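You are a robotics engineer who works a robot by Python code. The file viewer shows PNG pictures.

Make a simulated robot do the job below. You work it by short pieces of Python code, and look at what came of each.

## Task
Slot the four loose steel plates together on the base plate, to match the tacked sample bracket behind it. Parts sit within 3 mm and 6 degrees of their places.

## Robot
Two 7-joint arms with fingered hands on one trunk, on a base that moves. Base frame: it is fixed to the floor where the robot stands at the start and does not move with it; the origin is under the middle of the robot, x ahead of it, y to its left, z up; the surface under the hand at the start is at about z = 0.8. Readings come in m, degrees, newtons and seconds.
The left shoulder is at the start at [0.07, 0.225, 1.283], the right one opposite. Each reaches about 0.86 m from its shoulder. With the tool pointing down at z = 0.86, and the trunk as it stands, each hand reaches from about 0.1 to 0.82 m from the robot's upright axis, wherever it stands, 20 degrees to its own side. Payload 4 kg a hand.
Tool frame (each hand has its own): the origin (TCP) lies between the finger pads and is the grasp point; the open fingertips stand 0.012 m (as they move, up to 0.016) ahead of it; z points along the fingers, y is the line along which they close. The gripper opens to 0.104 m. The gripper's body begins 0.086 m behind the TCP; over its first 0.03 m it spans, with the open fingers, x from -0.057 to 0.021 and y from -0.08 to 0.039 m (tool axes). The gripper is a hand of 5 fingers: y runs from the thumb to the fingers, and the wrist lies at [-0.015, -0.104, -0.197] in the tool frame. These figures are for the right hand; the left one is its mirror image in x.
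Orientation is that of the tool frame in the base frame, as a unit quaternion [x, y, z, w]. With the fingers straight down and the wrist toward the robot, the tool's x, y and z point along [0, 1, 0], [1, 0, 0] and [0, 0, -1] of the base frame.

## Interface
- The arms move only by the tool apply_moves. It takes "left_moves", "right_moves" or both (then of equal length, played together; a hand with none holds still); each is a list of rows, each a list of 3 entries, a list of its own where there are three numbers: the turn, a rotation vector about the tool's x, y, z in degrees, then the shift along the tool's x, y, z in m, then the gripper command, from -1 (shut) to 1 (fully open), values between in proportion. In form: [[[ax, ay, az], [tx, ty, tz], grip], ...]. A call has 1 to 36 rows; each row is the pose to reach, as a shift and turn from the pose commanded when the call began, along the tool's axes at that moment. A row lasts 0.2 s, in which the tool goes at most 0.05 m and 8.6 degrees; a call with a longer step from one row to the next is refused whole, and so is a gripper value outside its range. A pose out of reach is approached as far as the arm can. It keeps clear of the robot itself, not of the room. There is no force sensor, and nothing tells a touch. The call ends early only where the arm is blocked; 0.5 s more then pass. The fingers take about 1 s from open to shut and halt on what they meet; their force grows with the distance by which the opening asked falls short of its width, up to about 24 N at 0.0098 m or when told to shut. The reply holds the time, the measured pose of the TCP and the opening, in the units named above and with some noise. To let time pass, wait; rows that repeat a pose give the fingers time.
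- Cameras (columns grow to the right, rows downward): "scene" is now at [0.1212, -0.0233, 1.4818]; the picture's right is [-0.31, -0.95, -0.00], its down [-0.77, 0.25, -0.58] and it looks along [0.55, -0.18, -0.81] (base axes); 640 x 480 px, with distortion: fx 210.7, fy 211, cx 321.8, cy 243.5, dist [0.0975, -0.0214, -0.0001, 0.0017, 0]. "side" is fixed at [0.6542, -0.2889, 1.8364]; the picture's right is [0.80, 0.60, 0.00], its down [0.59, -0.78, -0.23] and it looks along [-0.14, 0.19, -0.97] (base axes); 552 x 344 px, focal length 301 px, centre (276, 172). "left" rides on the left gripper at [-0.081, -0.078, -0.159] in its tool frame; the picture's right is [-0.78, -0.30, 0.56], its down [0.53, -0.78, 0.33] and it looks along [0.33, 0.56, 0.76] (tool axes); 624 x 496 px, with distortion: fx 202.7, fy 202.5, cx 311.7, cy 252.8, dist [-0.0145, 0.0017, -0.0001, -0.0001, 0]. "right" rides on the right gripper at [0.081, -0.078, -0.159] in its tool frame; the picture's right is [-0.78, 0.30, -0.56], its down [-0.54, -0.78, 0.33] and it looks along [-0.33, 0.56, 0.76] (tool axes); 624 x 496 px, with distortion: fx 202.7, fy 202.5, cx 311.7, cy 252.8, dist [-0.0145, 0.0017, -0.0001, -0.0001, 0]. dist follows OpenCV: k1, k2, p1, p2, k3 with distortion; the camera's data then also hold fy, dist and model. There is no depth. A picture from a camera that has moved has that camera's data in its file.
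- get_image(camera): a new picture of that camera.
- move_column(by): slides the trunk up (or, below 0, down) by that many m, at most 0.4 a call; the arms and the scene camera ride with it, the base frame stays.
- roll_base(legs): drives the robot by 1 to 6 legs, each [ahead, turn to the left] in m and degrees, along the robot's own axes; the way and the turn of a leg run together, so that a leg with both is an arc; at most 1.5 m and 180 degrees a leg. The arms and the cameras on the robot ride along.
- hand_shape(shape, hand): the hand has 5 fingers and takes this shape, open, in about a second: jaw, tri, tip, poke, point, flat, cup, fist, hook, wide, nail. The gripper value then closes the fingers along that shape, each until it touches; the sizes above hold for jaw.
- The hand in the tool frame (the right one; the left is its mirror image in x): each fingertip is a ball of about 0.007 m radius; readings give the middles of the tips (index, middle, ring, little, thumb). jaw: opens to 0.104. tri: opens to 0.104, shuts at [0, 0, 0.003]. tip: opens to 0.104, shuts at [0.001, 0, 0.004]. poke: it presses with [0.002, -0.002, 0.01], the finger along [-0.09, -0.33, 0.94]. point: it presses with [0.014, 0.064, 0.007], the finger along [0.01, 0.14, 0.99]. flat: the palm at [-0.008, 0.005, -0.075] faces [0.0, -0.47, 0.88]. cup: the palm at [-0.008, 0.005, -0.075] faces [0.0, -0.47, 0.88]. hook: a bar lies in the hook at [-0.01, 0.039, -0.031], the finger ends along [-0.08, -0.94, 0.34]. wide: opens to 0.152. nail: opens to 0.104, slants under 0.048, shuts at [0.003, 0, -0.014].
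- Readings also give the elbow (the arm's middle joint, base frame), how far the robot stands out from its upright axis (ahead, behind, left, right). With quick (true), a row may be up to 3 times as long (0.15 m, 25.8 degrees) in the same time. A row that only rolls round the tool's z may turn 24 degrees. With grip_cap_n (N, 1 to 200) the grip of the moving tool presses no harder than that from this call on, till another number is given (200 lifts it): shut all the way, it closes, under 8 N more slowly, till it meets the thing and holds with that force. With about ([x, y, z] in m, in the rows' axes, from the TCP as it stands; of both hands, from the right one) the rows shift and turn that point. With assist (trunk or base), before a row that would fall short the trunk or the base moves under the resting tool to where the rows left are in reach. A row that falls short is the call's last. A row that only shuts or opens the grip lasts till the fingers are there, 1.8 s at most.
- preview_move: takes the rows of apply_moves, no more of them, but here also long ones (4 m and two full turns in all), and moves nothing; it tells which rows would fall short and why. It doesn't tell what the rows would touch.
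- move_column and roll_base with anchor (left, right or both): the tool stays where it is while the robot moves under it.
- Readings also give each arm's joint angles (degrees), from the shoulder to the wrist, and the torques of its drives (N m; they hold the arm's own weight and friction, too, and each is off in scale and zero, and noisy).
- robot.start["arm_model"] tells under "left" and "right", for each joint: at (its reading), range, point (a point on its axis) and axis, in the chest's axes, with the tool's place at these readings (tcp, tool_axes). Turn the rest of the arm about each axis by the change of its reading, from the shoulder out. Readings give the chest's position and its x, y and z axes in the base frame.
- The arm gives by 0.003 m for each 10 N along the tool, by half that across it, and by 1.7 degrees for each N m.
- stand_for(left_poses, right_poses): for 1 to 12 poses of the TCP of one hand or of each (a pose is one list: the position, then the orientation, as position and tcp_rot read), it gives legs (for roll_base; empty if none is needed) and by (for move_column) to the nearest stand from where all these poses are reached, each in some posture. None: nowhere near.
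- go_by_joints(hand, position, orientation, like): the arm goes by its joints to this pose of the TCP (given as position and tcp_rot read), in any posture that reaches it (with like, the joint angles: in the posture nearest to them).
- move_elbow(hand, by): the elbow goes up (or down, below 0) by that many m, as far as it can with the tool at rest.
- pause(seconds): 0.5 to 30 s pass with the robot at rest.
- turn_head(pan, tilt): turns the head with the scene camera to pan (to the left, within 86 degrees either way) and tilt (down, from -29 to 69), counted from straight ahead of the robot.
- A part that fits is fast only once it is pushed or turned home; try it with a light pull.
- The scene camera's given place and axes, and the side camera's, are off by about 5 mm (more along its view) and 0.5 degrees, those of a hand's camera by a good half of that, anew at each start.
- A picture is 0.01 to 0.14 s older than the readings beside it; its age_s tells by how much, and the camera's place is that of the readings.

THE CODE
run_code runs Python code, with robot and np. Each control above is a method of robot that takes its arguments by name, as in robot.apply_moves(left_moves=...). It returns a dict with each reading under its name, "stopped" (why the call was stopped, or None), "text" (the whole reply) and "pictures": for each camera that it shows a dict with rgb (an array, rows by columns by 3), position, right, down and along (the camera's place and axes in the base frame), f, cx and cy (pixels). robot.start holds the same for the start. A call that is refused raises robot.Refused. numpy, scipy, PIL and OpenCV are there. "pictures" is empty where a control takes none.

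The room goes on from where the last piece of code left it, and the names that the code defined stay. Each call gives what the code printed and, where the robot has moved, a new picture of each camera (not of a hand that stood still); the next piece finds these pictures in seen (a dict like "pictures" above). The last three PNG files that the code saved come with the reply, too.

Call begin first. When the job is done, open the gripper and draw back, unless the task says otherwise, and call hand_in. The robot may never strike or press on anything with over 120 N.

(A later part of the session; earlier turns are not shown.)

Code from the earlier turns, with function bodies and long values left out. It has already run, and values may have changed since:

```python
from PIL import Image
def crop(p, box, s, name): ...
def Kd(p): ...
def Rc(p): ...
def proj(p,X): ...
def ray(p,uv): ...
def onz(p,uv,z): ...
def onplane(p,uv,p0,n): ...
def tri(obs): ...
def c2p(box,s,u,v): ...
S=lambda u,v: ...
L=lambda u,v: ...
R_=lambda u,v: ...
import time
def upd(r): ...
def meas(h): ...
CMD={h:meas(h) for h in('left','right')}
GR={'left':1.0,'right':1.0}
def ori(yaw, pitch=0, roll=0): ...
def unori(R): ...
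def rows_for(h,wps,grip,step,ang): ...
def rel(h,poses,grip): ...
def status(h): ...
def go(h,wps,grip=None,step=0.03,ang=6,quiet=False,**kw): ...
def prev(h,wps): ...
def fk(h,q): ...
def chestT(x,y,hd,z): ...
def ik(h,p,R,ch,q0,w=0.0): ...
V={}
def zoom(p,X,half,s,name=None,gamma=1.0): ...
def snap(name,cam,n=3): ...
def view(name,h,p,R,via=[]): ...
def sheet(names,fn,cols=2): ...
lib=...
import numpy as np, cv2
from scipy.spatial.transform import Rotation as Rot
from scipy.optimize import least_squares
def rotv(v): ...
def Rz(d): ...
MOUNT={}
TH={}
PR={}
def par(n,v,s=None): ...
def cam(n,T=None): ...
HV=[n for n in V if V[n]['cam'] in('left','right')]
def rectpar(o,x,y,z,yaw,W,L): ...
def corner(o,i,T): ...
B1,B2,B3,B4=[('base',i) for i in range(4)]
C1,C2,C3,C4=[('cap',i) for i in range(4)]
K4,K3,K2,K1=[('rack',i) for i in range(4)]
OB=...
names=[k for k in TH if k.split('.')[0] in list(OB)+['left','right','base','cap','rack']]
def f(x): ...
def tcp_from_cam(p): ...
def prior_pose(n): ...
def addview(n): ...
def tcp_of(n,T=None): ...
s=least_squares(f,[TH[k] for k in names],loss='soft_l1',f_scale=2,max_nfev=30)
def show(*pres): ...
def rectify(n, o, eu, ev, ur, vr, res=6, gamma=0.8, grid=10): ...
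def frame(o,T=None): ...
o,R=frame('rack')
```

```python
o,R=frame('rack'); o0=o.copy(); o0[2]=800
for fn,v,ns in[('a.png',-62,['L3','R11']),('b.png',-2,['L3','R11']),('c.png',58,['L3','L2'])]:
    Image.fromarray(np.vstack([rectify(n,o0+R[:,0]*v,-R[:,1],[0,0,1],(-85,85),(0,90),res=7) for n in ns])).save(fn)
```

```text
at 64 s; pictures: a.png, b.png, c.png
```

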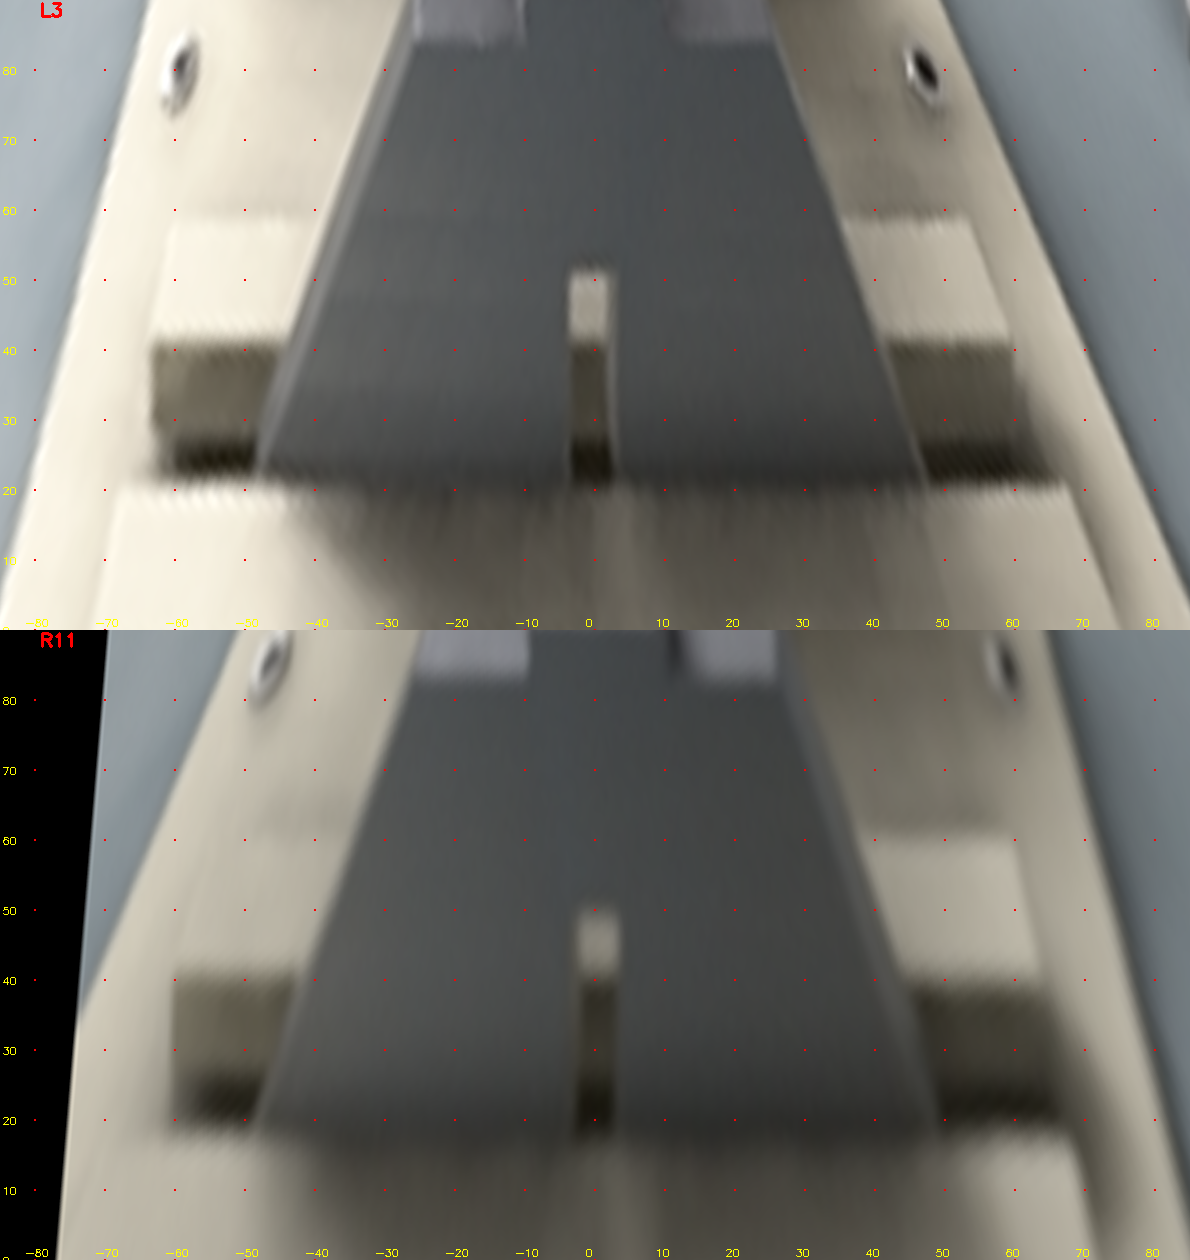

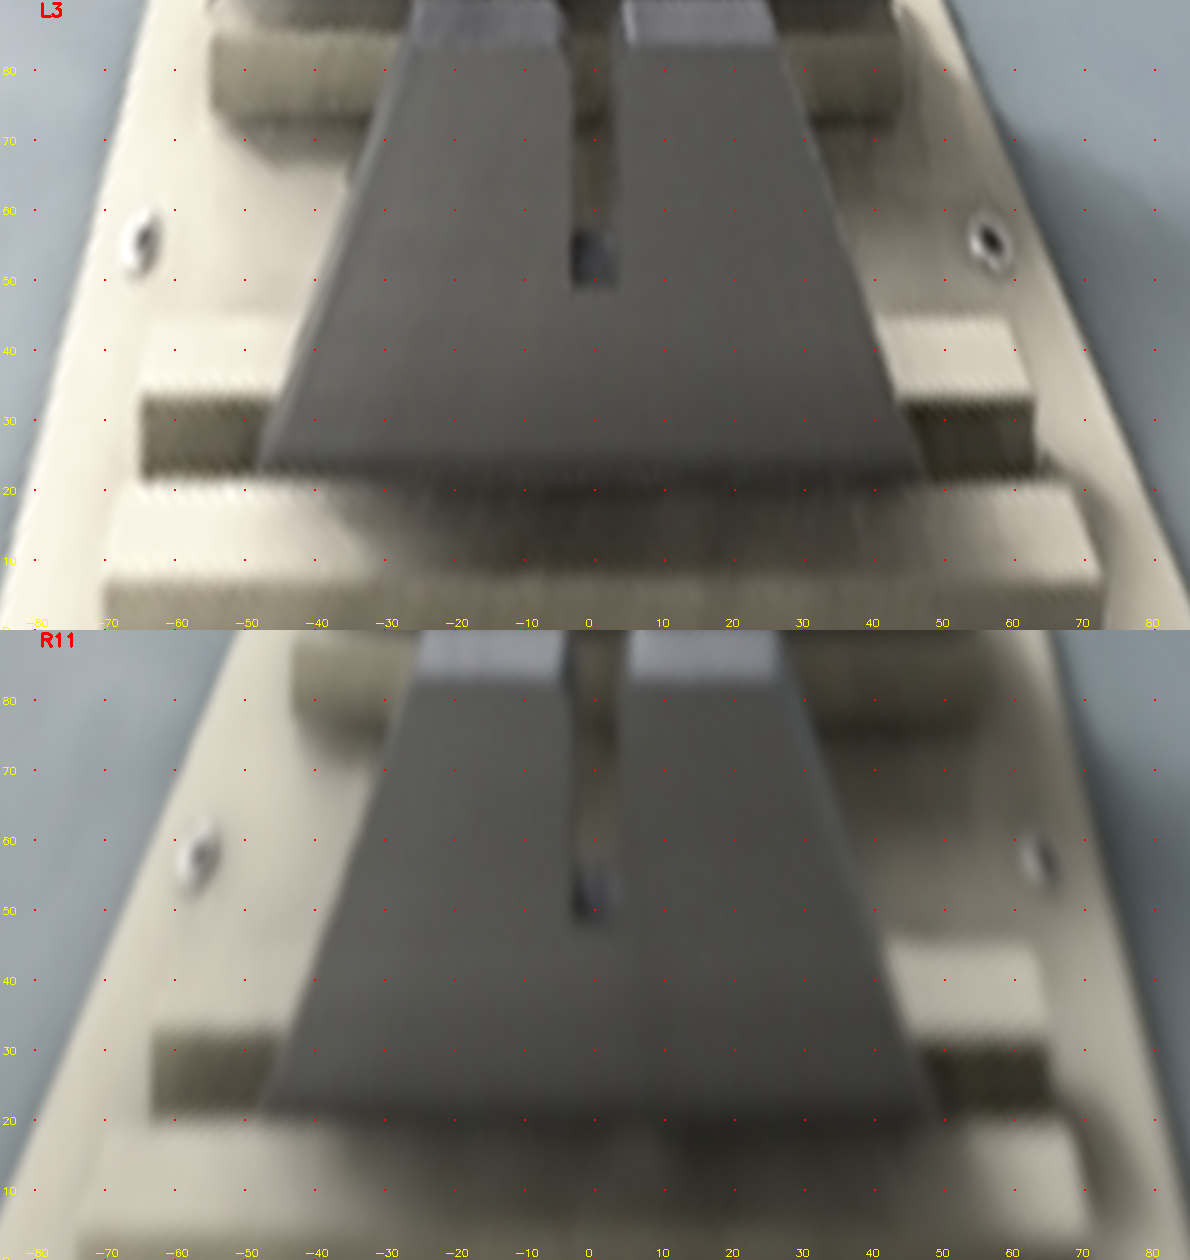

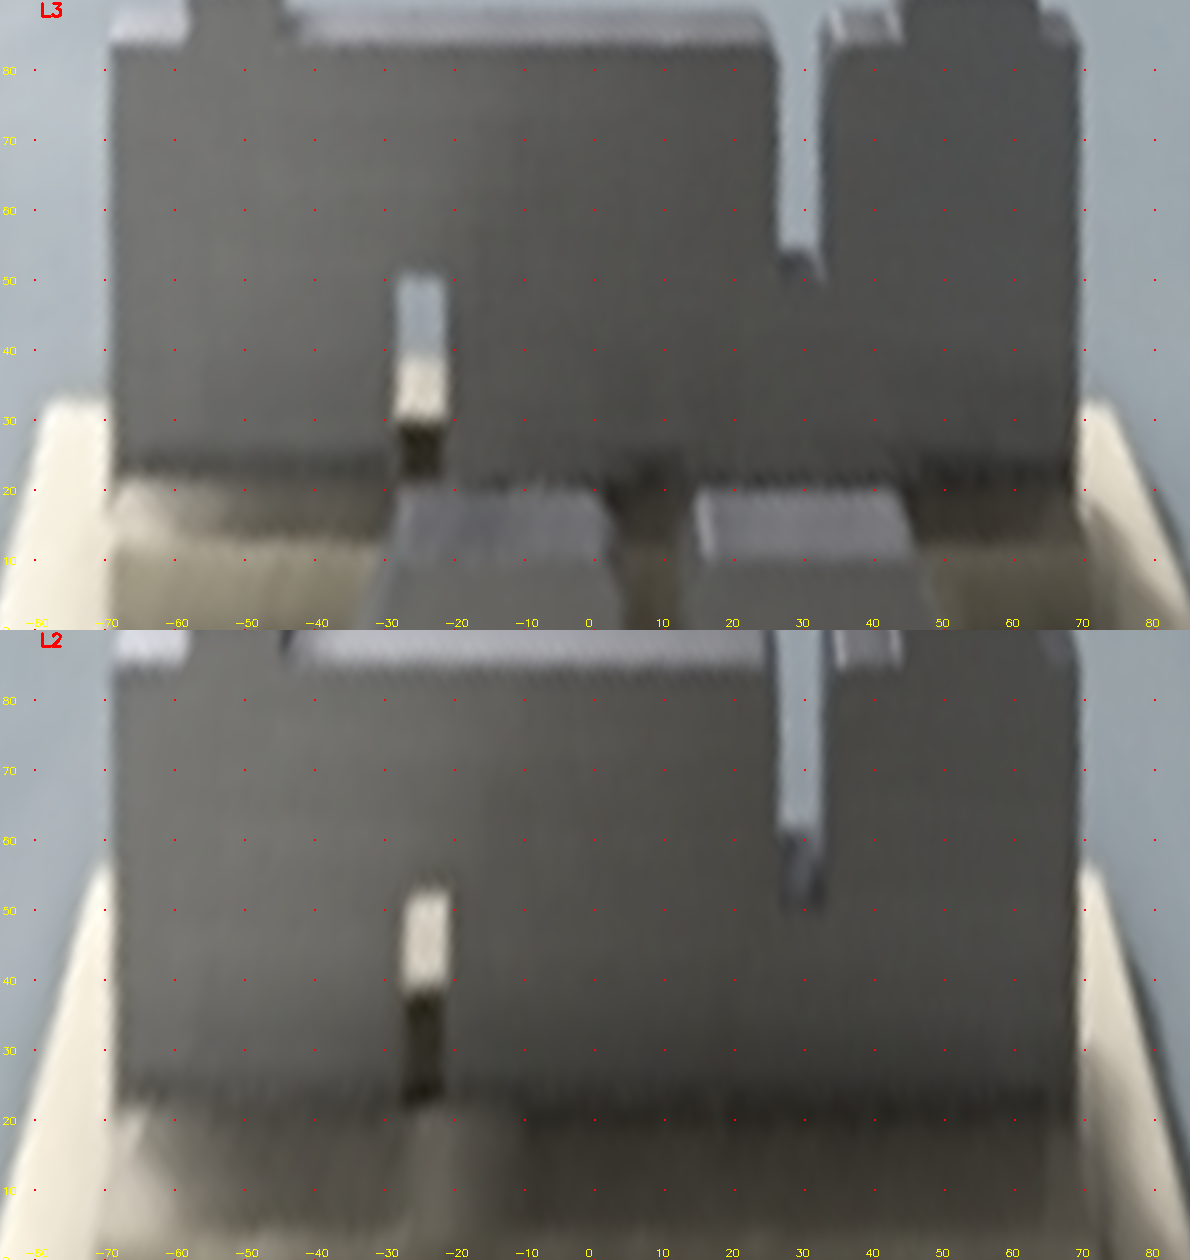

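```python
from matplotlib.path import Path
def pose(o,T):
    R=Rz(T[o+'.yaw'])@rotv([0,np.radians(T.get(o+'.pit',0)),0])@rotv([np.radians(T.get(o+'.rol',0)),0,0])
    return np.array([T[o+'.x'],T[o+'.y'],T[o+'.z']]),R
UP=np.array([[0,0,1],[1,0,0],[0,1,0.]])  # columns: prism X->obj y, Y->obj z, Z->obj x
def rect(cx,cy,w,l): return np.array([[cx-w/2,cy-l/2],[cx+w/2,cy-l/2],[cx+w/2,cy+l/2],[cx-w/2,cy+l/2]])
def tab_dn(c,l,h,ch): return [(c-l/2,0),(c-l/2,-h+ch),(c-l/2+ch,-h),(c+l/2-ch,-h),(c+l/2,-h+ch),(c+l/2,0)]
def tab_up(c,l,H,h,ch): return [(c+l/2,H),(c+l/2,H+h-ch),(c+l/2-ch,H+h),(c-l/2+ch,H+h),(c-l/2,H+h-ch),(c-l/2,H)]
def notch_dn(c,w,d,ch,cv): return [(c-w/2-ch,0),(c-w/2,cv),(c-w/2,d),(c+w/2,d),(c+w/2,cv),(c+w/2+ch,0)]
def notch_up(c,w,H,d,ch,cv): return [(c+w/2+ch,H),(c+w/2,H-cv),(c+w/2,H-d),(c-w/2,H-d),(c-w/2,H-cv),(c-w/2-ch,H)]
def shape(kind,T):
    g=lambda k:T['g.'+k]; H=g('H'); t=g('t')
    if kind in('ribA','ribB'):
        P=[(-g('rb'),0)]+tab_dn(-g('rtc'),g('rtl'),g('th'),g('tch'))
        if kind=='ribB': P+=notch_dn(0,g('nw'),g('nd'),g('nch'),g('ncv'))
        P+=tab_dn(g('rtc'),g('rtl'),g('th'),g('tch'))+[(g('rb'),0),(g('rt'),H)]
        P+=notch_up(0,g('nw'),H,g('nd'),g('nch'),g('ncv')) if kind=='ribA' else tab_up(0,g('rul'),H,g('uh'),g('tch'))
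        P+=[(-g('rt'),H)]
        return [(UP,np.array(P),[],-t/2,t/2)]
    if kind=='web':
        L=g('wl')/2
        P=[(-L,0)]+tab_dn(g('wb2'),g('wb2l'),g('th'),g('tch'))+notch_dn(g('yA'),g('nw'),g('nd'),g('nch'),g('ncv'))+tab_dn(g('wb1'),g('wb1l'),g('th'),g('tch'))+[(L,0),(L,H)]
        P+=tab_up(g('wu1'),g('wu1l'),H,g('uh'),g('tch'))+notch_up(g('yB'),g('nw'),H,g('nd'),g('nch'),g('ncv'))+tab_up(g('wu2'),g('wu2l'),H,g('uh'),g('tch'))+[(-L,H)]
        return [(UP,np.array(P),[],-t/2,t/2)]
    I=np.eye(3)
    if kind in('base','sbase'):
        e=g('sl'); w=t+e
        holes=[rect(0,g('wb1'),w,g('wb1l')+e),rect(0,g('wb2'),w,g('wb2l')+e)]+[rect(sx*g('rtc'),y,g('rtl')+e,w) for sx in(-1,1) for y in(g('yA'),g('yB'))]
        return [(I,rect(0,0,T['base.W'],T['base.L']),holes if kind=='base' else [],-g('bt'),0)]
    if kind in('cap','scap'):
        e=g('csl'); w=t+e
        holes=[rect(0,g('wu1'),w,g('wu1l')+e),rect(0,g('wu2'),w,g('wu2l')+e),rect(0,g('yB'),g('rul')+e,w)]
        return [(I,rect(0,0,T['cap.W'],T['cap.L']),holes if kind=='cap' else [],-g('ct'),0)]
    if kind=='rack':
        out=[(I,rect(0,0,T['rack.W'],T['rack.L']),[],-T['rack.t'],0)]
        for k in(-1,0,1):
            for s in(-1,1): out.append((I,rect(T['rack.c']+k*T['rack.p']+s*(T['rack.gap']+T['rack.rw'])/2,0,T['rack.rw'],T['rack.rl']),[],0,T['rack.rh']))
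        return out
    if kind=='table': return [(I,rect(0,0,T['table.W'],T['table.L']),[],-25,0)]
def prisms(o,T):
    t,R=pose(o,T); return [(t,R@A,P,hs,w0,w1) for A,P,hs,w0,w1 in shape(o.split('@')[0],T)]
def edges(o,T,full=False):
    E0=[];E1=[];N1=[];N2=[]
    for t,R,P,hs,w0,w1 in prisms(o,T):
        for Q in [P]+[h[::-1] for h in hs]:
            n=len(Q); Qn=np.roll(Q,-1,0)
            a=np.c_[Q,np.full(n,w0)];b=np.c_[Qn,np.full(n,w0)];c=np.c_[Q,np.full(n,w1)];d=np.c_[Qn,np.full(n,w1)]
            E0.append(np.vstack([a,c,a])@R.T+t);E1.append(np.vstack([b,d,c])@R.T+t)
            if full:
                D=Qn-Q; N=np.c_[D[:,1],-D[:,0],np.zeros(n)]; N/=np.linalg.norm(N,axis=1)[:,None]+1e-12
                Z=np.tile([0,0,1.],(n,1)); N1.append(np.vstack([-Z,Z,np.roll(N,1,0)])@R.T); N2.append(np.vstack([N,N,N])@R.T)
    return (np.vstack(E0),np.vstack(E1))+((np.vstack(N1),np.vstack(N2)) if full else ())
def occluded(X,C,prs):
    D=C-X; Ld=np.linalg.norm(D,axis=1); D=D/Ld[:,None]; occ=np.zeros(len(X),bool)
    for t,R,P,hs,w0,w1 in prs:
        x=(X-t)@R; d=D@R; d=np.where(abs(d)<1e-9,1e-9,d)
        lo=np.r_[P.min(0),w0]+0.02; hi=np.r_[P.max(0),w1]-0.02
        ta=(lo-x)/d; tb=(hi-x)/d; t0=np.maximum(np.minimum(ta,tb).max(1),0.3); t1=np.minimum(np.maximum(ta,tb).min(1),Ld)
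        m=np.where((t1>t0)&~occ)[0]
        if not len(m): continue
        s=t0[m,None]+(t1-t0)[m,None]*np.linspace(0.01,0.99,14)
        q=(x[m,None,:2]+d[m,None,:2]*s[...,None]).reshape(-1,2)
        ins=Path(P).contains_points(q)
        for h in hs: ins&=~Path(h).contains_points(q)
        occ[m]|=ins.reshape(len(m),-1).any(1)
    return occ
HP=np.array([(0,300),(90,280),(135,285),(190,235),(245,206),(275,214),(312,226),(314,248),(285,268),(305,305),(335,326),(350,350),(342,370),(300,350),(240,328),(200,385),(185,425),(125,496),(0,496)])
def handmask(n):
    p=V[n]
    if 'mask' in p: return p['mask']
    m=np.zeros((496,624),np.uint8); Q=HP.copy()
    if p['cam']=='right': Q[:,0]=624-Q[:,0]
    cv2.fillPoly(m,[Q.astype(np.int32)],1); return m>0
def samples(n,objs,occ_objs,T,spacing=2.0):
    c=cam(n,T); C=c['position']*1000; prs=[p for o in occ_objs for p in prisms(o,T)]; out=[]; msk=handmask(n)
    for o in objs:
        E0,E1,N1,N2=edges(o,T,True); M=(E0+E1)/2
        f1=((C-M)*N1).sum(1)>0; f2=((C-M)*N2).sum(1)>0
        ids=[];fr=[]
        for i in np.where(f1|f2)[0]:
            dist=np.linalg.norm(M[i]-C); k=int(np.linalg.norm(E1[i]-E0[i])*203/dist/(spacing*(3 if o=='table' else 1)))+1
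            ids+= [i]*k; fr+=list((np.arange(k)+0.5)/k)
        ids=np.array(ids); fr=np.array(fr); X=E0[ids]+(E1-E0)[ids]*fr[:,None]
        zc=(X-C)@c['along']; ok=zc>0.42*np.linalg.norm(X-C,axis=1)
        ids,fr,X=ids[ok],fr[ok],X[ok]
        if not len(X): continue
        uv=proj(c,X/1000); ok=(uv[:,0]>5)&(uv[:,0]<618)&(uv[:,1]>5)&(uv[:,1]<490)
        ids,fr,X,uv=ids[ok],fr[ok],X[ok],uv[ok]
        if not len(X): continue
        ok=~msk[uv[:,1].astype(int),uv[:,0].astype(int)]&~occluded(X,C,prs)
        ids,fr,X,uv=ids[ok],fr[ok],X[ok],uv[ok]
        if not len(X): continue
        Dv=(E1-E0)[ids]; Ln=np.linalg.norm(Dv,axis=1); tg=(proj(c,(X+Dv/Ln[:,None]*0.1)/1000)-uv)*10; sc=np.linalg.norm(tg,axis=1); tg/=sc[:,None]+1e-9
        out.append(dict(o=o,ids=ids,fr=fr,uv=uv,tg=tg,sil=(f1^f2)[ids],end=np.minimum(fr,1-fr)*Ln*sc))
    return out
from scipy.spatial import cKDTree
def match(n,objs,occ_objs,rng,T=None,minsep=None,silonly=('base','cap','sbase','scap','table','rack'),thr=4,spacing=2.0):
    T=T or TH; SS=samples(n,occ_objs,occ_objs,T,spacing)
    if not SS: return []
    minsep=minsep or (2.2 if V[n]['cam']=='left' else 3.0)
    alluv=np.vstack([s['uv'] for s in SS]); alltg=np.vstack([s['tg'] for s in SS]); tree=cKDTree(alluv)
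    im=V[n]['f32']; out=[]
    for s in SS:
        if s['o'] not in objs: continue
        uv,tg=s['uv'],s['tg']; nm=np.c_[-tg[:,1],tg[:,0]]; ok=s['end']>1.2
        if s['o'].split('@')[0] in silonly: ok&=s['sil']
        for i,nb in enumerate(tree.query_ball_point(uv,minsep+1)):
            d=alluv[nb]-uv[i]; dn=abs(d@nm[i]); dt=abs(d@tg[i])
            if ((dn>0.3)&(dn<minsep)&(dt<1.3)).any(): ok[i]=False
        if not ok.any(): continue
        uv,tg,nm=uv[ok],tg[ok],nm[ok]; ss=np.arange(-rng-1,rng+1.01,0.125)
        prof=0
        for a in(-1,-0.5,0,0.5,1):
            q=(uv[:,None]+nm[:,None]*ss[None,:,None]+a*tg[:,None]).astype(np.float32)
            prof=prof+cv2.remap(im,q[...,0],q[...,1],cv2.INTER_CUBIC)/5
        from scipy.ndimage import gaussian_filter1d
        g=np.linalg.norm(gaussian_filter1d(prof,3.5,axis=1,order=1,mode='nearest'),axis=2)*8
        w=g*np.exp(-0.5*(ss/(rng*0.9))**2); pk=np.zeros_like(g,bool); pk[:,1:-1]=(g[:,1:-1]>=g[:,:-2])&(g[:,1:-1]>g[:,2:]); pk&=abs(ss)<=rng
        j=np.argmax(w*pk,1); ii=np.arange(len(j)); good=pk[ii,j]&(g[ii,j]>thr); j=j.clip(1,len(ss)-2)
        a,b,c_=g[ii,j-1],g[ii,j],g[ii,j+1]; off=ss[j]+0.125*0.5*(a-c_)/np.minimum(a-2*b+c_,-1e-9)
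        if good.any(): out.append(dict(n=n,o=s['o'],ids=s['ids'][ok][good],fr=s['fr'][ok][good],q=(uv+nm*off[:,None])[good],nm=nm[good],w=np.clip(b[good]/15,0.3,1)))
    return out
def solve(M,free,iters=4,sig=0.6,hub=0.35,ret=False):
    free=list(free); objs=sorted({m['o'] for m in M}); vs=sorted({m['n'] for m in M})
    def pts(T,which):
        Ed={o:edges(o,T) for o in which}
        return {k:(Ed[m['o']][0][m['ids']]*(1-m['fr'][:,None])+Ed[m['o']][1][m['ids']]*m['fr'][:,None])/1000 for k,m in enumerate(M) if m['o'] in which}
    off=np.cumsum([0]+[len(m['q']) for m in M]); W0=np.concatenate([m['w'] for m in M])
    def res(k,X,c): m=M[k]; return ((proj(c,X)-m['q'])*m['nm']).sum(1)
    for it in range(iters+1):
        X=pts(TH,objs); Cs={n:cam(n) for n in vs}; r=np.concatenate([res(k,X[k],Cs[m['n']]) for k,m in enumerate(M)])
        if it==iters: break
        J=np.zeros((len(r),len(free)))
        for j,k in enumerate(free):
            T=dict(TH); T[k]+=0.01; pre=k.split('.')[0]
            if pre in V or pre in('left','right'):
                for kk,m in enumerate(M):
                    if m['n']==pre or V[m['n']]['cam']==pre: J[off[kk]:off[kk+1],j]=(res(kk,X[kk],cam(m['n'],T))-r[off[kk]:off[kk+1]])/0.01
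            else:
                which=objs if pre=='g' or k[-2:] in('.W','.L') else [o for o in objs if o==pre or DEP.get(o)==pre]
                for kk,x in pts(T,which).items(): J[off[kk]:off[kk+1],j]=(res(kk,x,Cs[M[kk]['n']])-r[off[kk]:off[kk+1]])/0.01
        w=W0/(1+(r/hub/2)**2)/sig**2
        pw=np.array([1/(PR[k][1] or 20)**2 for k in free]); pd=np.array([TH[k]-PR[k][0] if PR[k][1] else 0 for k in free])
        Hs=J.T@(J*w[:,None])+np.diag(pw); dx=-np.linalg.solve(Hs,J.T@(w*r)+pw*pd)
        for k,d in zip(free,dx): TH[k]+=float(d)
    SD.update(zip(free,np.sqrt(np.diag(np.linalg.inv(Hs)))))
    return len(r),round(float(np.median(abs(r))),3)
DEP={}; SD={}
for k,v,s in[('H',68,2),('t',6,0.5),('rb',50,2),('rt',26,2),('rtc',34,1),('rtl',15,1),('th',7,1),('tch',1,0.3),('nw',6.8,0.5),('nd',34.5,1),('nch',1.5,0.5),('ncv',3,1),('rul',20,2),('uh',7,2),('wl',138,2),('wb1',52.5,1),('wb1l',20,1),('wb2',-54.3,1),('wb2l',14,1),('yA',25.5,1),('yB',-29.8,1),('wu1',52,2),('wu1l',14,2),('wu2',-54.3,2),('wu2l',20,2),('sl',2,1),('csl',2,1),('bt',8,2),('ct',5,2)]: par('g.'+k,v,s)
for k,v in dict(t=6,c=1,p=60,gap=8,rw=8,rl=136,rh=12).items(): par('rack.'+k,v,2)
TH['rack.L']=164; TH['rack.W']=153
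def objpar(o,p,yaw,tilt=2):
    for k,v in zip('xyz',p): par(f'{o}.{k}',v)
    par(o+'.yaw',yaw)
    if tilt: par(o+'.pit',0,tilt); par(o+'.rol',0,tilt)
o,R=frame('rack')
for nm,v in[('ribB',-59),('ribA',1),('web',61)]: objpar(nm,np.r_[(o+R[:,0]*v)[:2],815],10)
print('sample cap',[tri([(cam(n),uv) for n,uv in ob])[0] for ob in [[('L7',(363,256)),('L5',(409,136)),('R9',(244,220))],[('L7',(484,357)),('L5',(517,204)),('R9',(94,234))],[('L7',(536,309)),('L5',(576,166)),('R9',(107,289))],[('L7',(393,227)),('L5',(445,107)),('R9',(259,252))]]])
print('sample base',[tri([(cam(n),uv) for n,uv in ob])[0] for ob in [[('L7',(470,395)),('L5',(477,259)),('R9',(87,240))],[('L7',(566,315)),('L5',(590,196)),('R9',(116,337))],[('L7',(367,290)),('L5',(397,180))]]])
print('table',tri([(cam('L10'),(408,152)),(cam('L7'),(323,157)),(cam('R6'),(187,97))]),tri([(cam('L3'),(317,257)),(cam('R13'),(242,132))]),tri([(cam('L7'),(605,23)),(cam('R2'),(314,446))]))
```

```text
Traceback (most recent call last):
  File "code17", line 2, in <module>
    from matplotlib.path import Path
ModuleNotFoundError: No module named 'matplotlib'
at 64 s; pictures: none, as the robot has not moved
```

```python
class Path:
    def __init__(s,P): s.P=np.array(P)
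    def contains_points(s,q):
        a=s.P; b=np.roll(a,-1,0); x=q[:,0,None]; y=q[:,1,None]
        c=((a[:,1]>y)!=(b[:,1]>y))&(x<(b[:,0]-a[:,0])*(y-a[:,1])/(b[:,1]-a[:,1]+1e-12)+a[:,0])
        return c.sum(1)%2==1
import linecache
src=''.join(linecache.getlines('code17')); print(len(src))
exec(src.replace('from matplotlib.path import Path',''))
```

```text
11010
sample cap [array([ 0.6602, -0.1501,  0.8826]), array([ 0.5299, -0.071 ,  0.8871]), array([ 0.5031, -0.1154,  0.8835]), array([ 0.6329, -0.1947,  0.8819])]
sample base [array([ 0.5407, -0.0372,  0.8104]), array([ 0.478 , -0.1379,  0.8087]), array([ 0.6776, -0.1221,  0.8206])]
table (array([ 0.9348, -0.4989,  0.8169]), [array([0.6, 0.4]), array([-0.4,  0.1]), array([ 0.3, -0.3])]) (array([0.7949, 0.2991, 0.8072]), [array([-0.4,  0.5]), array([0.8, 0.3])]) (array([ 0.4259, -0.61  ,  0.7984]), [array([-0.5,  0.1]), array([-0.3,  0.4])])
at 64 s; pictures: none, as the robot has not moved
```

```python
objpar('sbase',(582,-132,809),58.7,0); objpar('scap',(581.5,-132.5,883),58.7,0)
rectpar('table',608,-152,801,10,522,830)
ALL=['base','cap','rack','ribA','ribB','web','sbase','scap','table']
def keys(*pres): return [k for k in TH if k.split('.')[0] in pres]
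def overlay(n,objs,X=None,half=120,s=4,occ=None,gamma=0.8,T=None):
    c=cam(n,T); T=T or TH
    if X is None: X=pose(objs[0],T)[0]/1000
    im,box=zoom(c,X,half,s,None,gamma); a=np.array(im)
    for S_ in samples(n,objs,occ or objs,T,spacing=1.5):
        for u,v in (S_['uv']-box[:2]+0.5)*s-0.5:
            if 0<=u<a.shape[1]-1 and 0<=v<a.shape[0]-1: a[int(round(v)),int(round(u))]=(255,0,0); a[int(round(v))-1,int(round(u))]=(255,0,0)
    cv2.putText(a,n,(5,20),0,0.7,(255,255,0),2); return a
def grid(ims,fn,cols=2):
    ims=list(ims); h=max(i.shape[0] for i in ims); w=max(i.shape[1] for i in ims)
    ims=[np.pad(i,((0,h-i.shape[0]),(0,w-i.shape[1]),(0,0))) for i in ims]
    while len(ims)%cols: ims.append(np.zeros_like(ims[0]))
    Image.fromarray(np.vstack([np.hstack(ims[i:i+cols]) for i in range(0,len(ims),cols)])).save(fn)
t0=time.time()
USE=[n for n in HV if n!='R1']
M=[m for n in USE for m in match(n,['sbase','scap','table'],ALL,5)]
print(solve(M,keys('sbase','scap','table'),hub=1.0),time.time()-t0)
for rng in(3,2,1.5):
    M=[m for n in USE for m in match(n,ALL,ALL,rng)]
    print(solve(M,keys(*ALL,*USE,'left','right','g'),iters=3),time.time()-t0)
show('left.','right.','g.',*[o+'.' for o in ALL])
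grid([overlay(n,['ribA','ribB','web','rack'],np.array([0.54,0.1,0.85]),100,3,ALL) for n in['L3','L5','R11','R12']],'a.png')
grid([overlay(n,['base'],None,100,3,ALL) for n in['L10','R3','R4','R6']],'b.png')
```

```text
(2552, 0.523) 0.7605319023132324
(12554, 0.206) 4.22498083114624
(12313, 0.172) 7.232460975646973
(12248, 0.157) 9.782238721847534
left. {'t0': -2.4, 'r0': -0.52, 't1': -3.87, 'r1': 0.23, 't2': -0.64, 'r2': -0.21}
right. {'t0': 0.52, 'r0': -0.04, 't1': -1.78, 'r1': 0.2, 't2': -0.27, 'r2': 0.17}
g. {'H': 70.06, 't': 5.67, 'rb': 49.64, 'rt': 25.68, 'rtc': 33.98, 'rtl': 15.75, 'th': 7.36, 'tch': 1.07, 'nw': 6.9, 'nd': 35.62, 'nch': 1.87, 'ncv': 3.02, 'rul': 19.48, 'uh': 8.1, 'wl': 139.28, 'wb1': 51.98, 'wb1l': 19.91, 'wb2': -53.85, 'wb2l': 13.85, 'yA': 25.03, 'yB': -29.67, 'wu1': 51.31, 'wu1l': 15.05, 'wu2': -54.27, 'wu2l': 19.88, 'sl': 0.5, 'csl': 1.31, 'bt': 9.08, 'ct': 5.99}
base. {'x': 681.67, 'y': -374.08, 'z': 810.54, 'yaw': 18.76, 'W': 119.77, 'L': 169.54}
cap. {'x': 512.65, 'y': -413.23, 'z': 820.1, 'yaw': 10.24, 'W': 53.96, 'L': 149.98}
rack. {'x': 544.22, 'y': 100.47, 'z': 807.01, 'yaw': 10.16, 'W': 156.42, 'L': 169.18, 't': 8.88, 'c': -1.16, 'p': 60.23, 'gap': 7.72, 'rw': 8.08, 'rl': 135.28, 'rh': 14.86}
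ribA. {'x': 543.23, 'y': 99.97, 'z': 814.49, 'yaw': 9.9, 'pit': -0.32, 'rol': -0.13}
ribB. {'x': 484.11, 'y': 89.59, 'z': 814.69, 'yaw': 10.06, 'pit': -0.25, 'rol': 0.0}
web. {'x': 602.55, 'y': 110.78, 'z': 814.17, 'yaw': 10.34, 'pit': -0.59, 'rol': 0.29}
sbase. {'x': 582.06, 'y': -132.32, 'z': 811.06, 'yaw': 58.06}
scap. {'x': 582.0, 'y': -132.27, 'z': 886.24, 'yaw': 58.09}
table. {'x': 617.95, 'y': -150.02, 'z': 799.48, 'yaw': 10.1, 'W': 538.16, 'L': 837.46}
at 64 s; pictures: a.png, b.png
```

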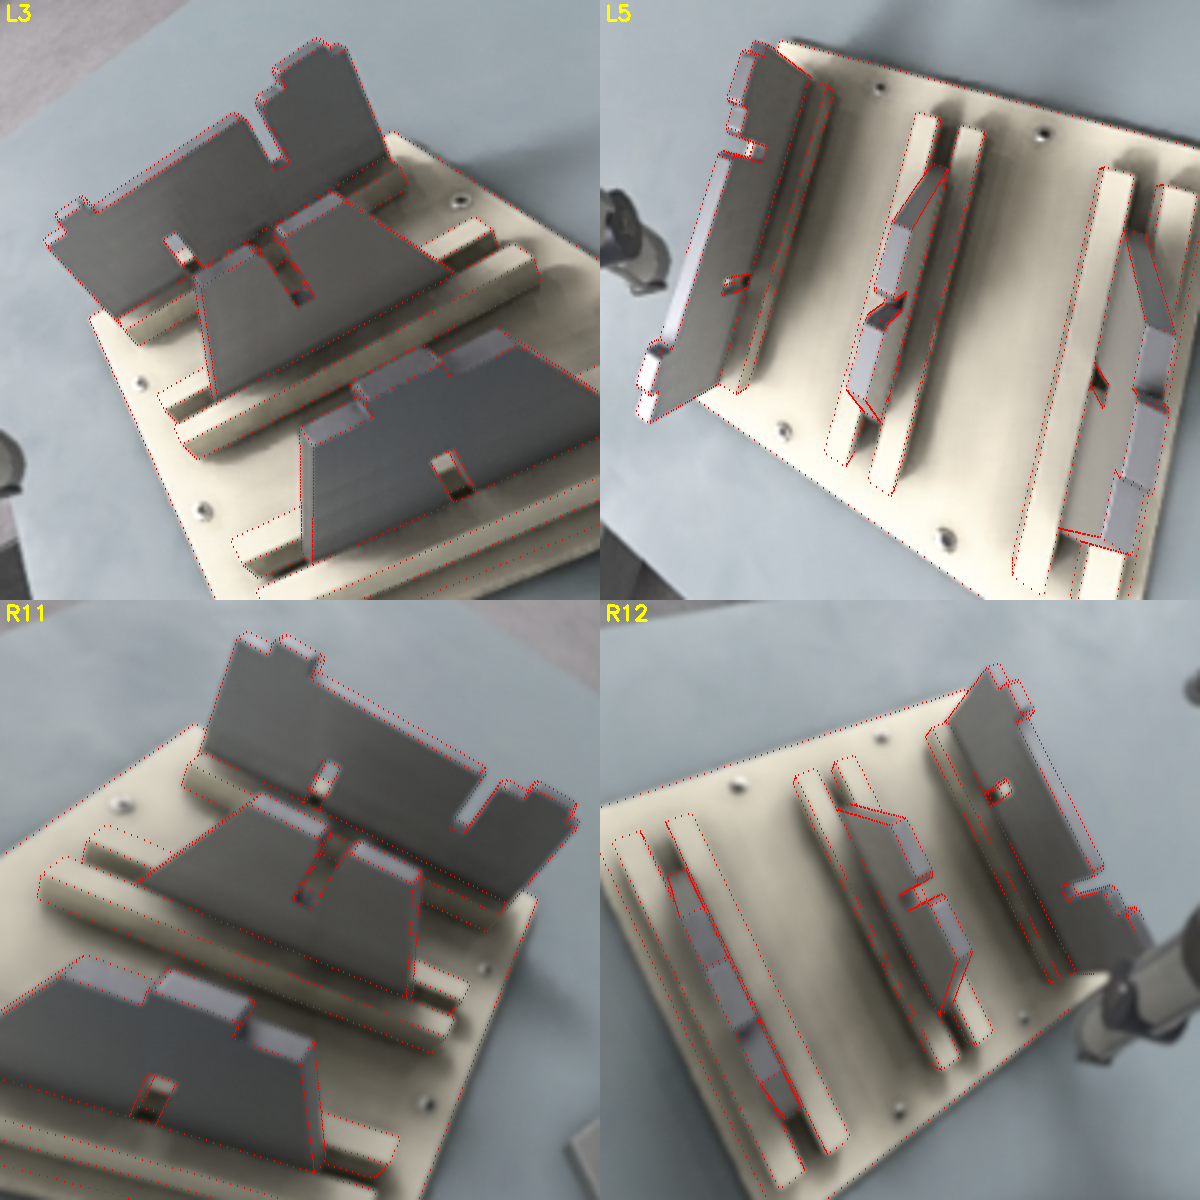

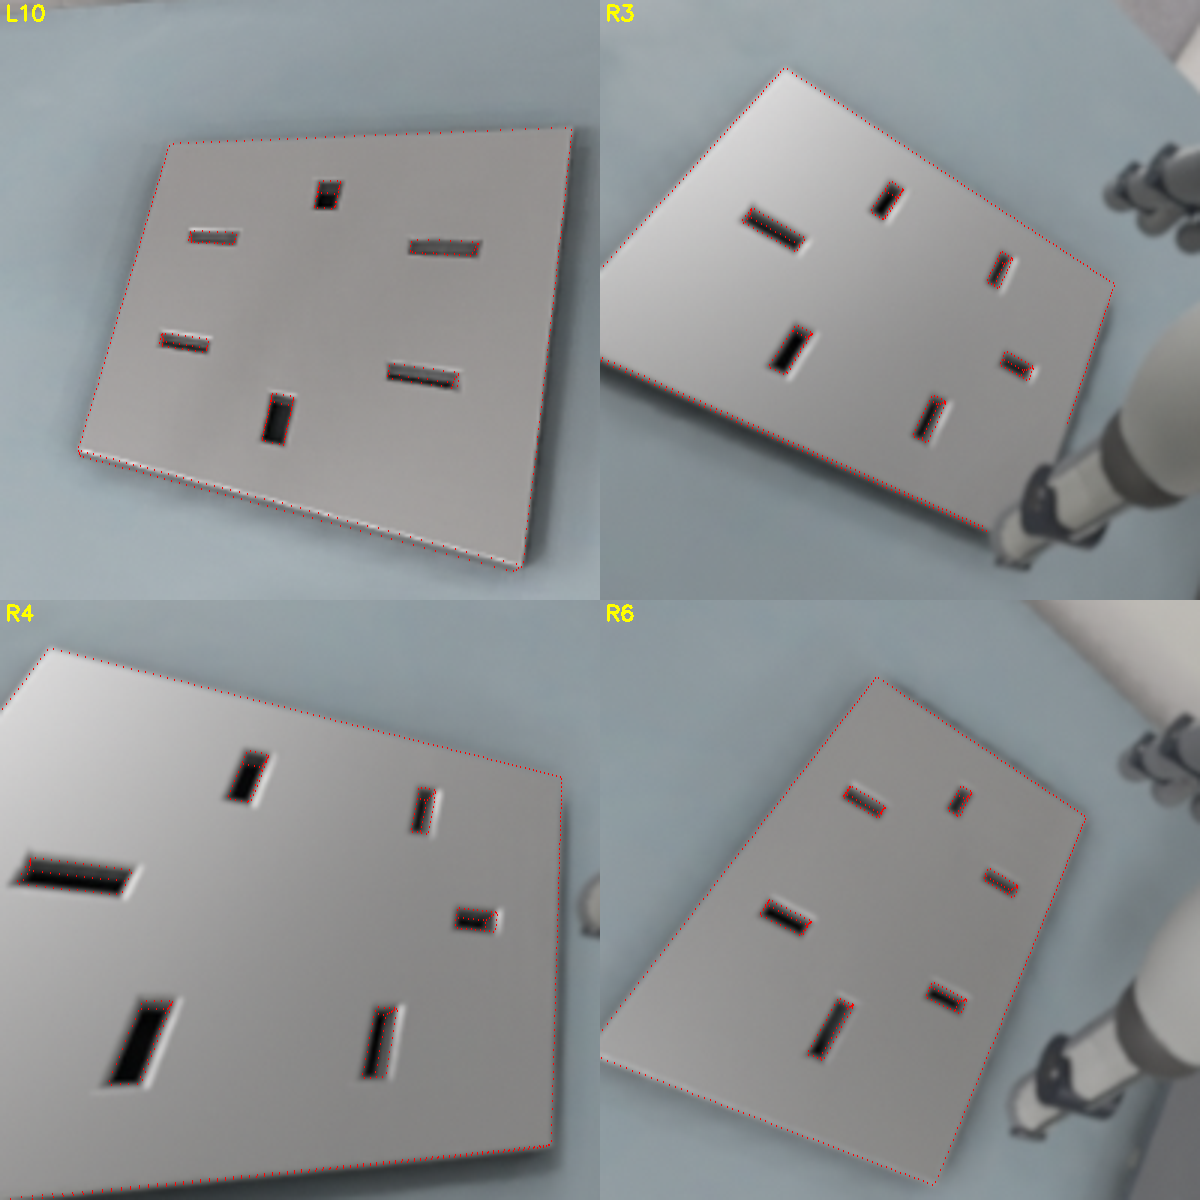

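```python
go('right',[((0.56,0.05,0.98),ori(10,0))])
def grip(h,g,n=2,**kw):
    GR[h]=g; r=upd(robot.apply_moves(**{h+'_moves':[[[0,0,0],[0,0,0],g]]*n},**kw)); 
    print('grip',g,'w',r[h+'_grip_width'],np.round(np.array(r[h+'_fingertips'])*1000,1).tolist(),r['stopped']); return r
view('L11','left',(0.60,0.22,0.95),ori(-40,45))
ims=[]
for sh in('jaw','tri'):
    r=upd(robot.hand_shape(shape=sh,hand='right')); print(sh,r['right_fingertips'])
    for g in(-0.4,-0.88,-1):
        grip('right',g)
        if g!=-1:
            p=robot.get_image(camera='left')['pictures']['left']; ims.append(np.array(zoom(p,CMD['right'][0]+[0,0,0.04],100,3)[0]))
grid(ims,'a.png')
```

```text
right p=[0.5597 0.0531 0.9813] ypr=[9.98 0.09 0.07] err_mm=[-0.3  3.1  1.3] w=0.1037 q=[47.0, -0.1, -66.6, 100.2, 14.4, -94.5, 55.0] elbow=[0.3643, -0.2527, 1.0628] chest=[0.0774, -0.0056, 1.2831]
L11 left p=[0.5987 0.2187 0.9496] ypr=[-40.2   44.96   0.25] err_mm=[-1.3 -1.3 -0.4] w=0.1038 q=[32.3, 79.6, -79.2, 107.4, -108.6, -31.9, 172.7] elbow=[0.2693, 0.5185, 1.2235] chest=[0.0786, -0.0049, 1.2849]
jaw [[0.0059, 0.0585, 0.003], [-0.0108, 0.0586, 0.0043], [-0.0284, 0.0595, 0.0004], [-0.0431, 0.0566, -0.0189], [0.0002, -0.0599, 0.0023]]
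grip -0.4 w 0.0309 [[6.9, 22.2, 3.6], [-11.3, 22.7, 4.1], [-26.1, 22.8, -0.2], [-41.9, 25.6, -11.3], [0.3, -22.8, 2.5]] None
grip -0.88 w 0.0074 [[6.3, 9.0, 3.1], [-10.8, 9.6, 3.3], [-26.1, 10.4, 0.5], [-42.2, 12.6, -12.7], [0.4, -10.1, 1.5]] None
grip -1 w 0.0 [[8.6, 3.4, 4.1], [-9.7, 1.1, 2.7], [-27.1, 3.6, 0.3], [-42.3, 5.9, -12.2], [0.3, 1.6, 0.3]] None
tri [[0.009, 0.0533, 0.0049], [-0.0091, 0.0524, 0.0055], [-0.0235, -0.0098, -0.0521], [-0.0358, -0.0103, -0.0571], [0.0013, -0.0547, 0.0033]]
grip -0.4 w 0.0298 [[8.7, 21.8, 3.8], [-8.1, 23.3, 3.6], [-25.6, -7.4, -54.9], [-36.7, -7.6, -62.6], [-1.6, -22.6, 3.1]] None
grip -0.88 w 0.0047 [[9.2, 8.4, 4.3], [-9.1, 8.8, 3.6], [-25.0, -7.4, -57.3], [-36.3, -7.8, -63.5], [-0.5, -7.0, 2.3]] None
grip -1 w 0.0001 [[8.0, 1.5, 3.5], [-11.1, 2.2, 1.7], [-24.6, -6.6, -60.1], [-35.9, -7.8, -66.7], [-1.0, 2.3, -0.1]] None
at 78 s; pictures: scene, right, left, side, a.png
```

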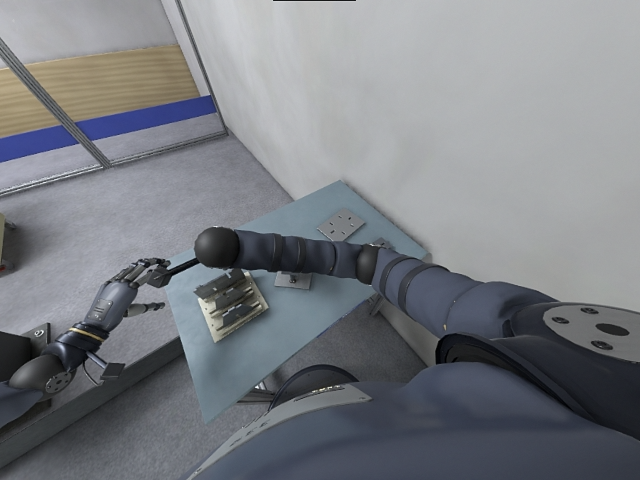

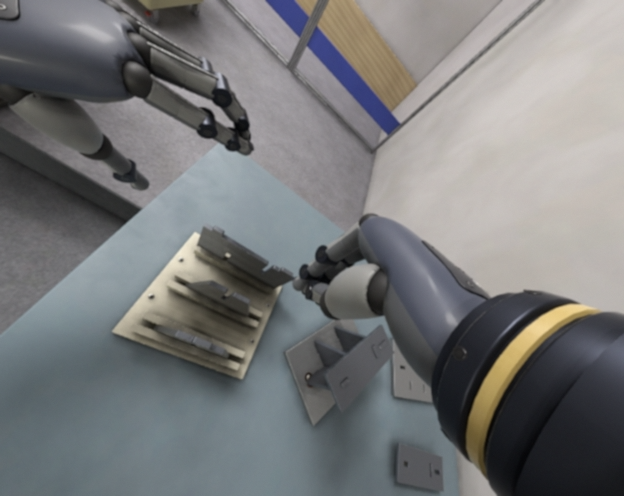

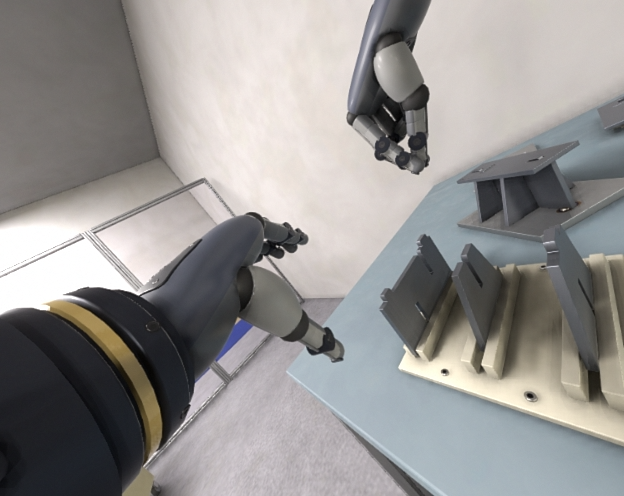

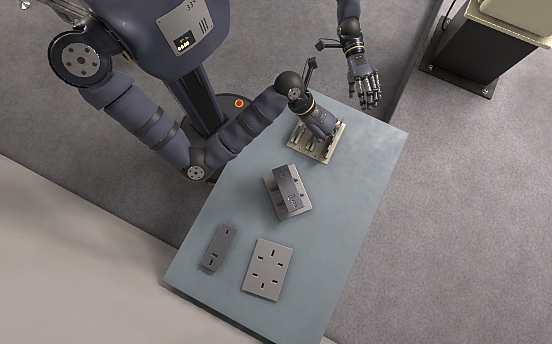

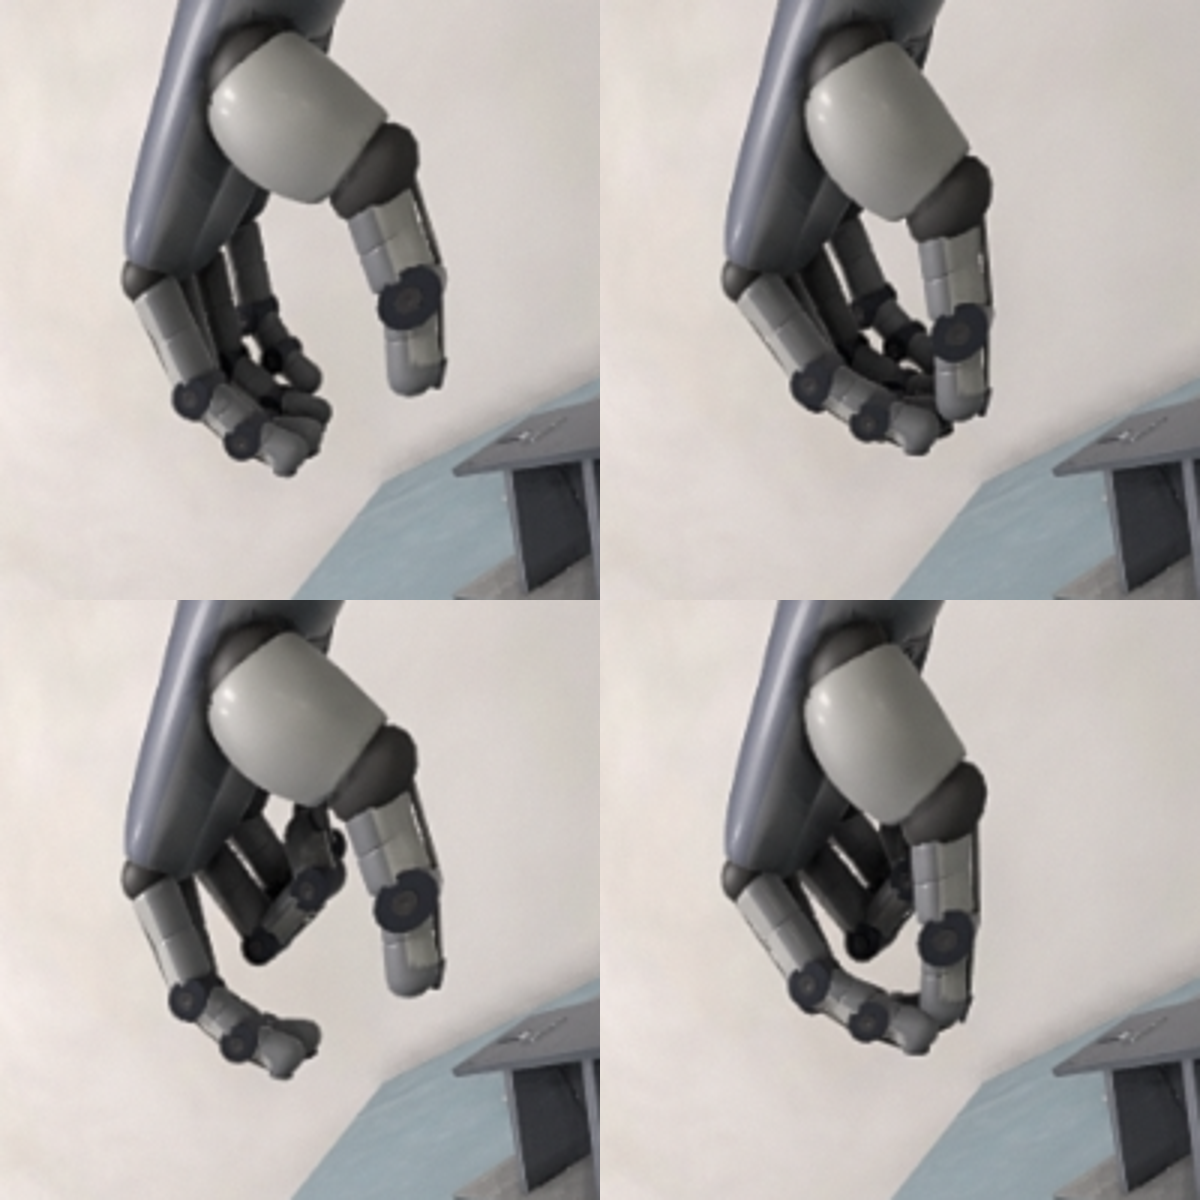

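```python
go('left',[((0.58,0.30,0.97),ori(-25,35))])
r=upd(robot.move_elbow(hand='left',by=-0.2)); print(status('left'))
HPC=np.array([(624,300),(534,280),(489,285),(434,235),(379,206),(352,212),(310,238),(290,265),(286,292),(308,316),(335,328),(384,330),(424,385),(439,425),(499,496),(624,496)])
def capsule_mask(c,segs,shape=(496,624)):
    m=np.zeros(shape,np.uint8); yy,xx=np.mgrid[0:shape[0]:2,0:shape[1]:2]
    D=ray(c,np.c_[xx.ravel(),yy.ravel()]); hit=np.zeros(len(D),bool)
    for a,b,ra,rb in segs:
        k=int(np.linalg.norm(b-a)/(0.5*min(ra,rb)))+2
        for s in np.linspace(0,1,k):
            p=a+(b-a)*s-c['position']; r=ra+(rb-ra)*s; d=D@p
            hit|=(d>0)&(p@p-d*d<r*r)
    return cv2.resize(hit.reshape(xx.shape).astype(np.uint8),shape[::-1],interpolation=cv2.INTER_NEAREST)>0
def hand_segs(h,rd):
    t=np.array(rd[h+'_position']); R=Rot.from_quat(rd[h+'_tcp_rot']); sx=1 if h=='right' else -1
    W=lambda p:t+R.apply(np.array(p)); tips=np.array(rd[h+'_fingertips']); segs=[]
    for i,tp in enumerate(tips[:4]):
        mcp=np.array([sx*(0.013-0.019*i),0.028,-0.065-0.004*i]); pip=(tp+mcp)/2+[0,0.012,0.004]
        segs+=[(W(tp),W(pip),0.011,0.014),(W(pip),W(mcp),0.014,0.015),(W(mcp),W([sx*-0.015,-0.04,-0.13]),0.02,0.04)]
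    tp=tips[4]; mc=np.array([sx*0.003,-0.04,-0.056])
    segs+=[(W(tp),W(mc),0.012,0.018),(W(mc),W([0,-0.03,-0.1]),0.02,0.03)]
    wr=W([sx*-0.015,-0.104,-0.197]); segs+=[(W([sx*-0.015,-0.04,-0.13]),wr,0.045,0.05),(wr,np.array(rd[h+'_elbow']),0.05,0.06)]
    cm=W([sx*0.081,-0.078,-0.159]); segs+=[(cm,wr,0.025,0.02)]
    return segs
def shot(name,h,n=3):
    p=snap(name,h,n); addview(name); c=cam(name); rd=p['reading']
    m=np.zeros((496,624),np.uint8); Q=HP.copy()
    if h=='right':
        Q[:,0]=624-Q[:,0]
        if rd['right_grip_width']<0.03: Q=HPC
        elif rd['right_grip_width']<0.09: Q=cv2.convexHull(np.vstack([Q[4:14],HPC[4:12]]).astype(np.int32))[:,0]; cv2.fillPoly(m,[HPC.astype(np.int32)],1)
    cv2.fillPoly(m,[Q.astype(np.int32)],1)
    p['mask']=(m>0)|capsule_mask(c,hand_segs('left' if h=='right' else 'right',rd))
    return p
STATIC=list(ALL)
def locate(name,objs=None,verbose=True):
    objs=objs or STATIC
    for rng in(2.5,1.5):
        M=match(name,objs,SCENE,rng); res=solve(M,keys(name),iters=3)
    t,R=tcp_of(name); h=V[name]['cam']
    if verbose: print(name,'fit',res,'tcp',np.round(t*1000,1),unori(Rot.from_matrix(R)),'vs prior',np.round([TH[f'{name}.t{i}'] for i in range(3)],2),np.round([TH[f'{name}.r{i}'] for i in range(3)],2),'vs cmd',np.round((t-V[name]['cmd'][h][0])*1000,1))
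    return t,Rot.from_matrix(R)
SCENE=list(ALL)
grip('right',-0.54)
oA,RA=pose('ribA',TH)
go('right',[((oA[0]/1000,oA[1]/1000,0.915),ori(TH['ribA.yaw']))])
upd(robot.pause(seconds=0.5)); shot('R14','right'); locate('R14'); shot('L12','left'); locate('L12')
def masked(n):
    a=V[n]['rgb'].copy(); a[V[n]['mask']]=a[V[n]['mask']]*0.6+np.array([0,100,0]); return a
grid([masked('R14'),masked('L12')],'a.png')
```

```text
left p=[0.5788 0.2984 0.9704] ypr=[-24.96  34.88   0.13] err_mm=[-1.2 -1.6  0.4] w=0.1038 q=[29.8, 93.2, -77.4, 118.2, -76.7, -28.5, 151.5] elbow=[0.2254, 0.5329, 1.288] chest=[0.0783, -0.0049, 1.2849]
left p=[0.579  0.2985 0.9684] ypr=[-25.17  34.77   0.26] err_mm=[-1.  -1.5 -1.6] w=0.1038 q=[69.0, 95.0, -113.0, 119.6, -75.4, -24.0, 149.0] elbow=[0.2096, 0.5342, 1.2683] chest=[0.0767, -0.0038, 1.2724]
grip -0.54 w 0.0112 [[6.5, 1.8, -1.2], [-10.2, -1.3, -5.5], [-25.0, -7.0, -54.7], [-35.7, -7.4, -61.8], [-0.5, 9.7, -5.7]] None
right p=[0.5449 0.1038 0.9146] ypr=[ 9.98  0.16 -0.01] err_mm=[ 1.7  3.8 -0.4] w=0.0112 q=[52.6, -3.8, -82.5, 91.0, 17.4, -86.1, 69.7] elbow=[0.3818, -0.231, 1.0735] chest=[0.078, -0.004, 1.2738]
R14 fit (549, 0.19) tcp [545.1 102.1 915. ] [ 9.93  0.12 -0.01] vs prior [ 0.33 -1.4   0.33] [ 0.02  0.05 -0.08] vs cmd [ 1.9  2.1 -0. ]
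L12 fit (583, 0.17) tcp [579.3 299.2 970.5] [-25.03  34.87   0.05] vs prior [ 0.04 -0.41  0.89] [-0.07  0.07 -0.07] vs cmd [-0.7 -0.8  0.5]
at 90 s; pictures: scene, right, left, side, a.png
```

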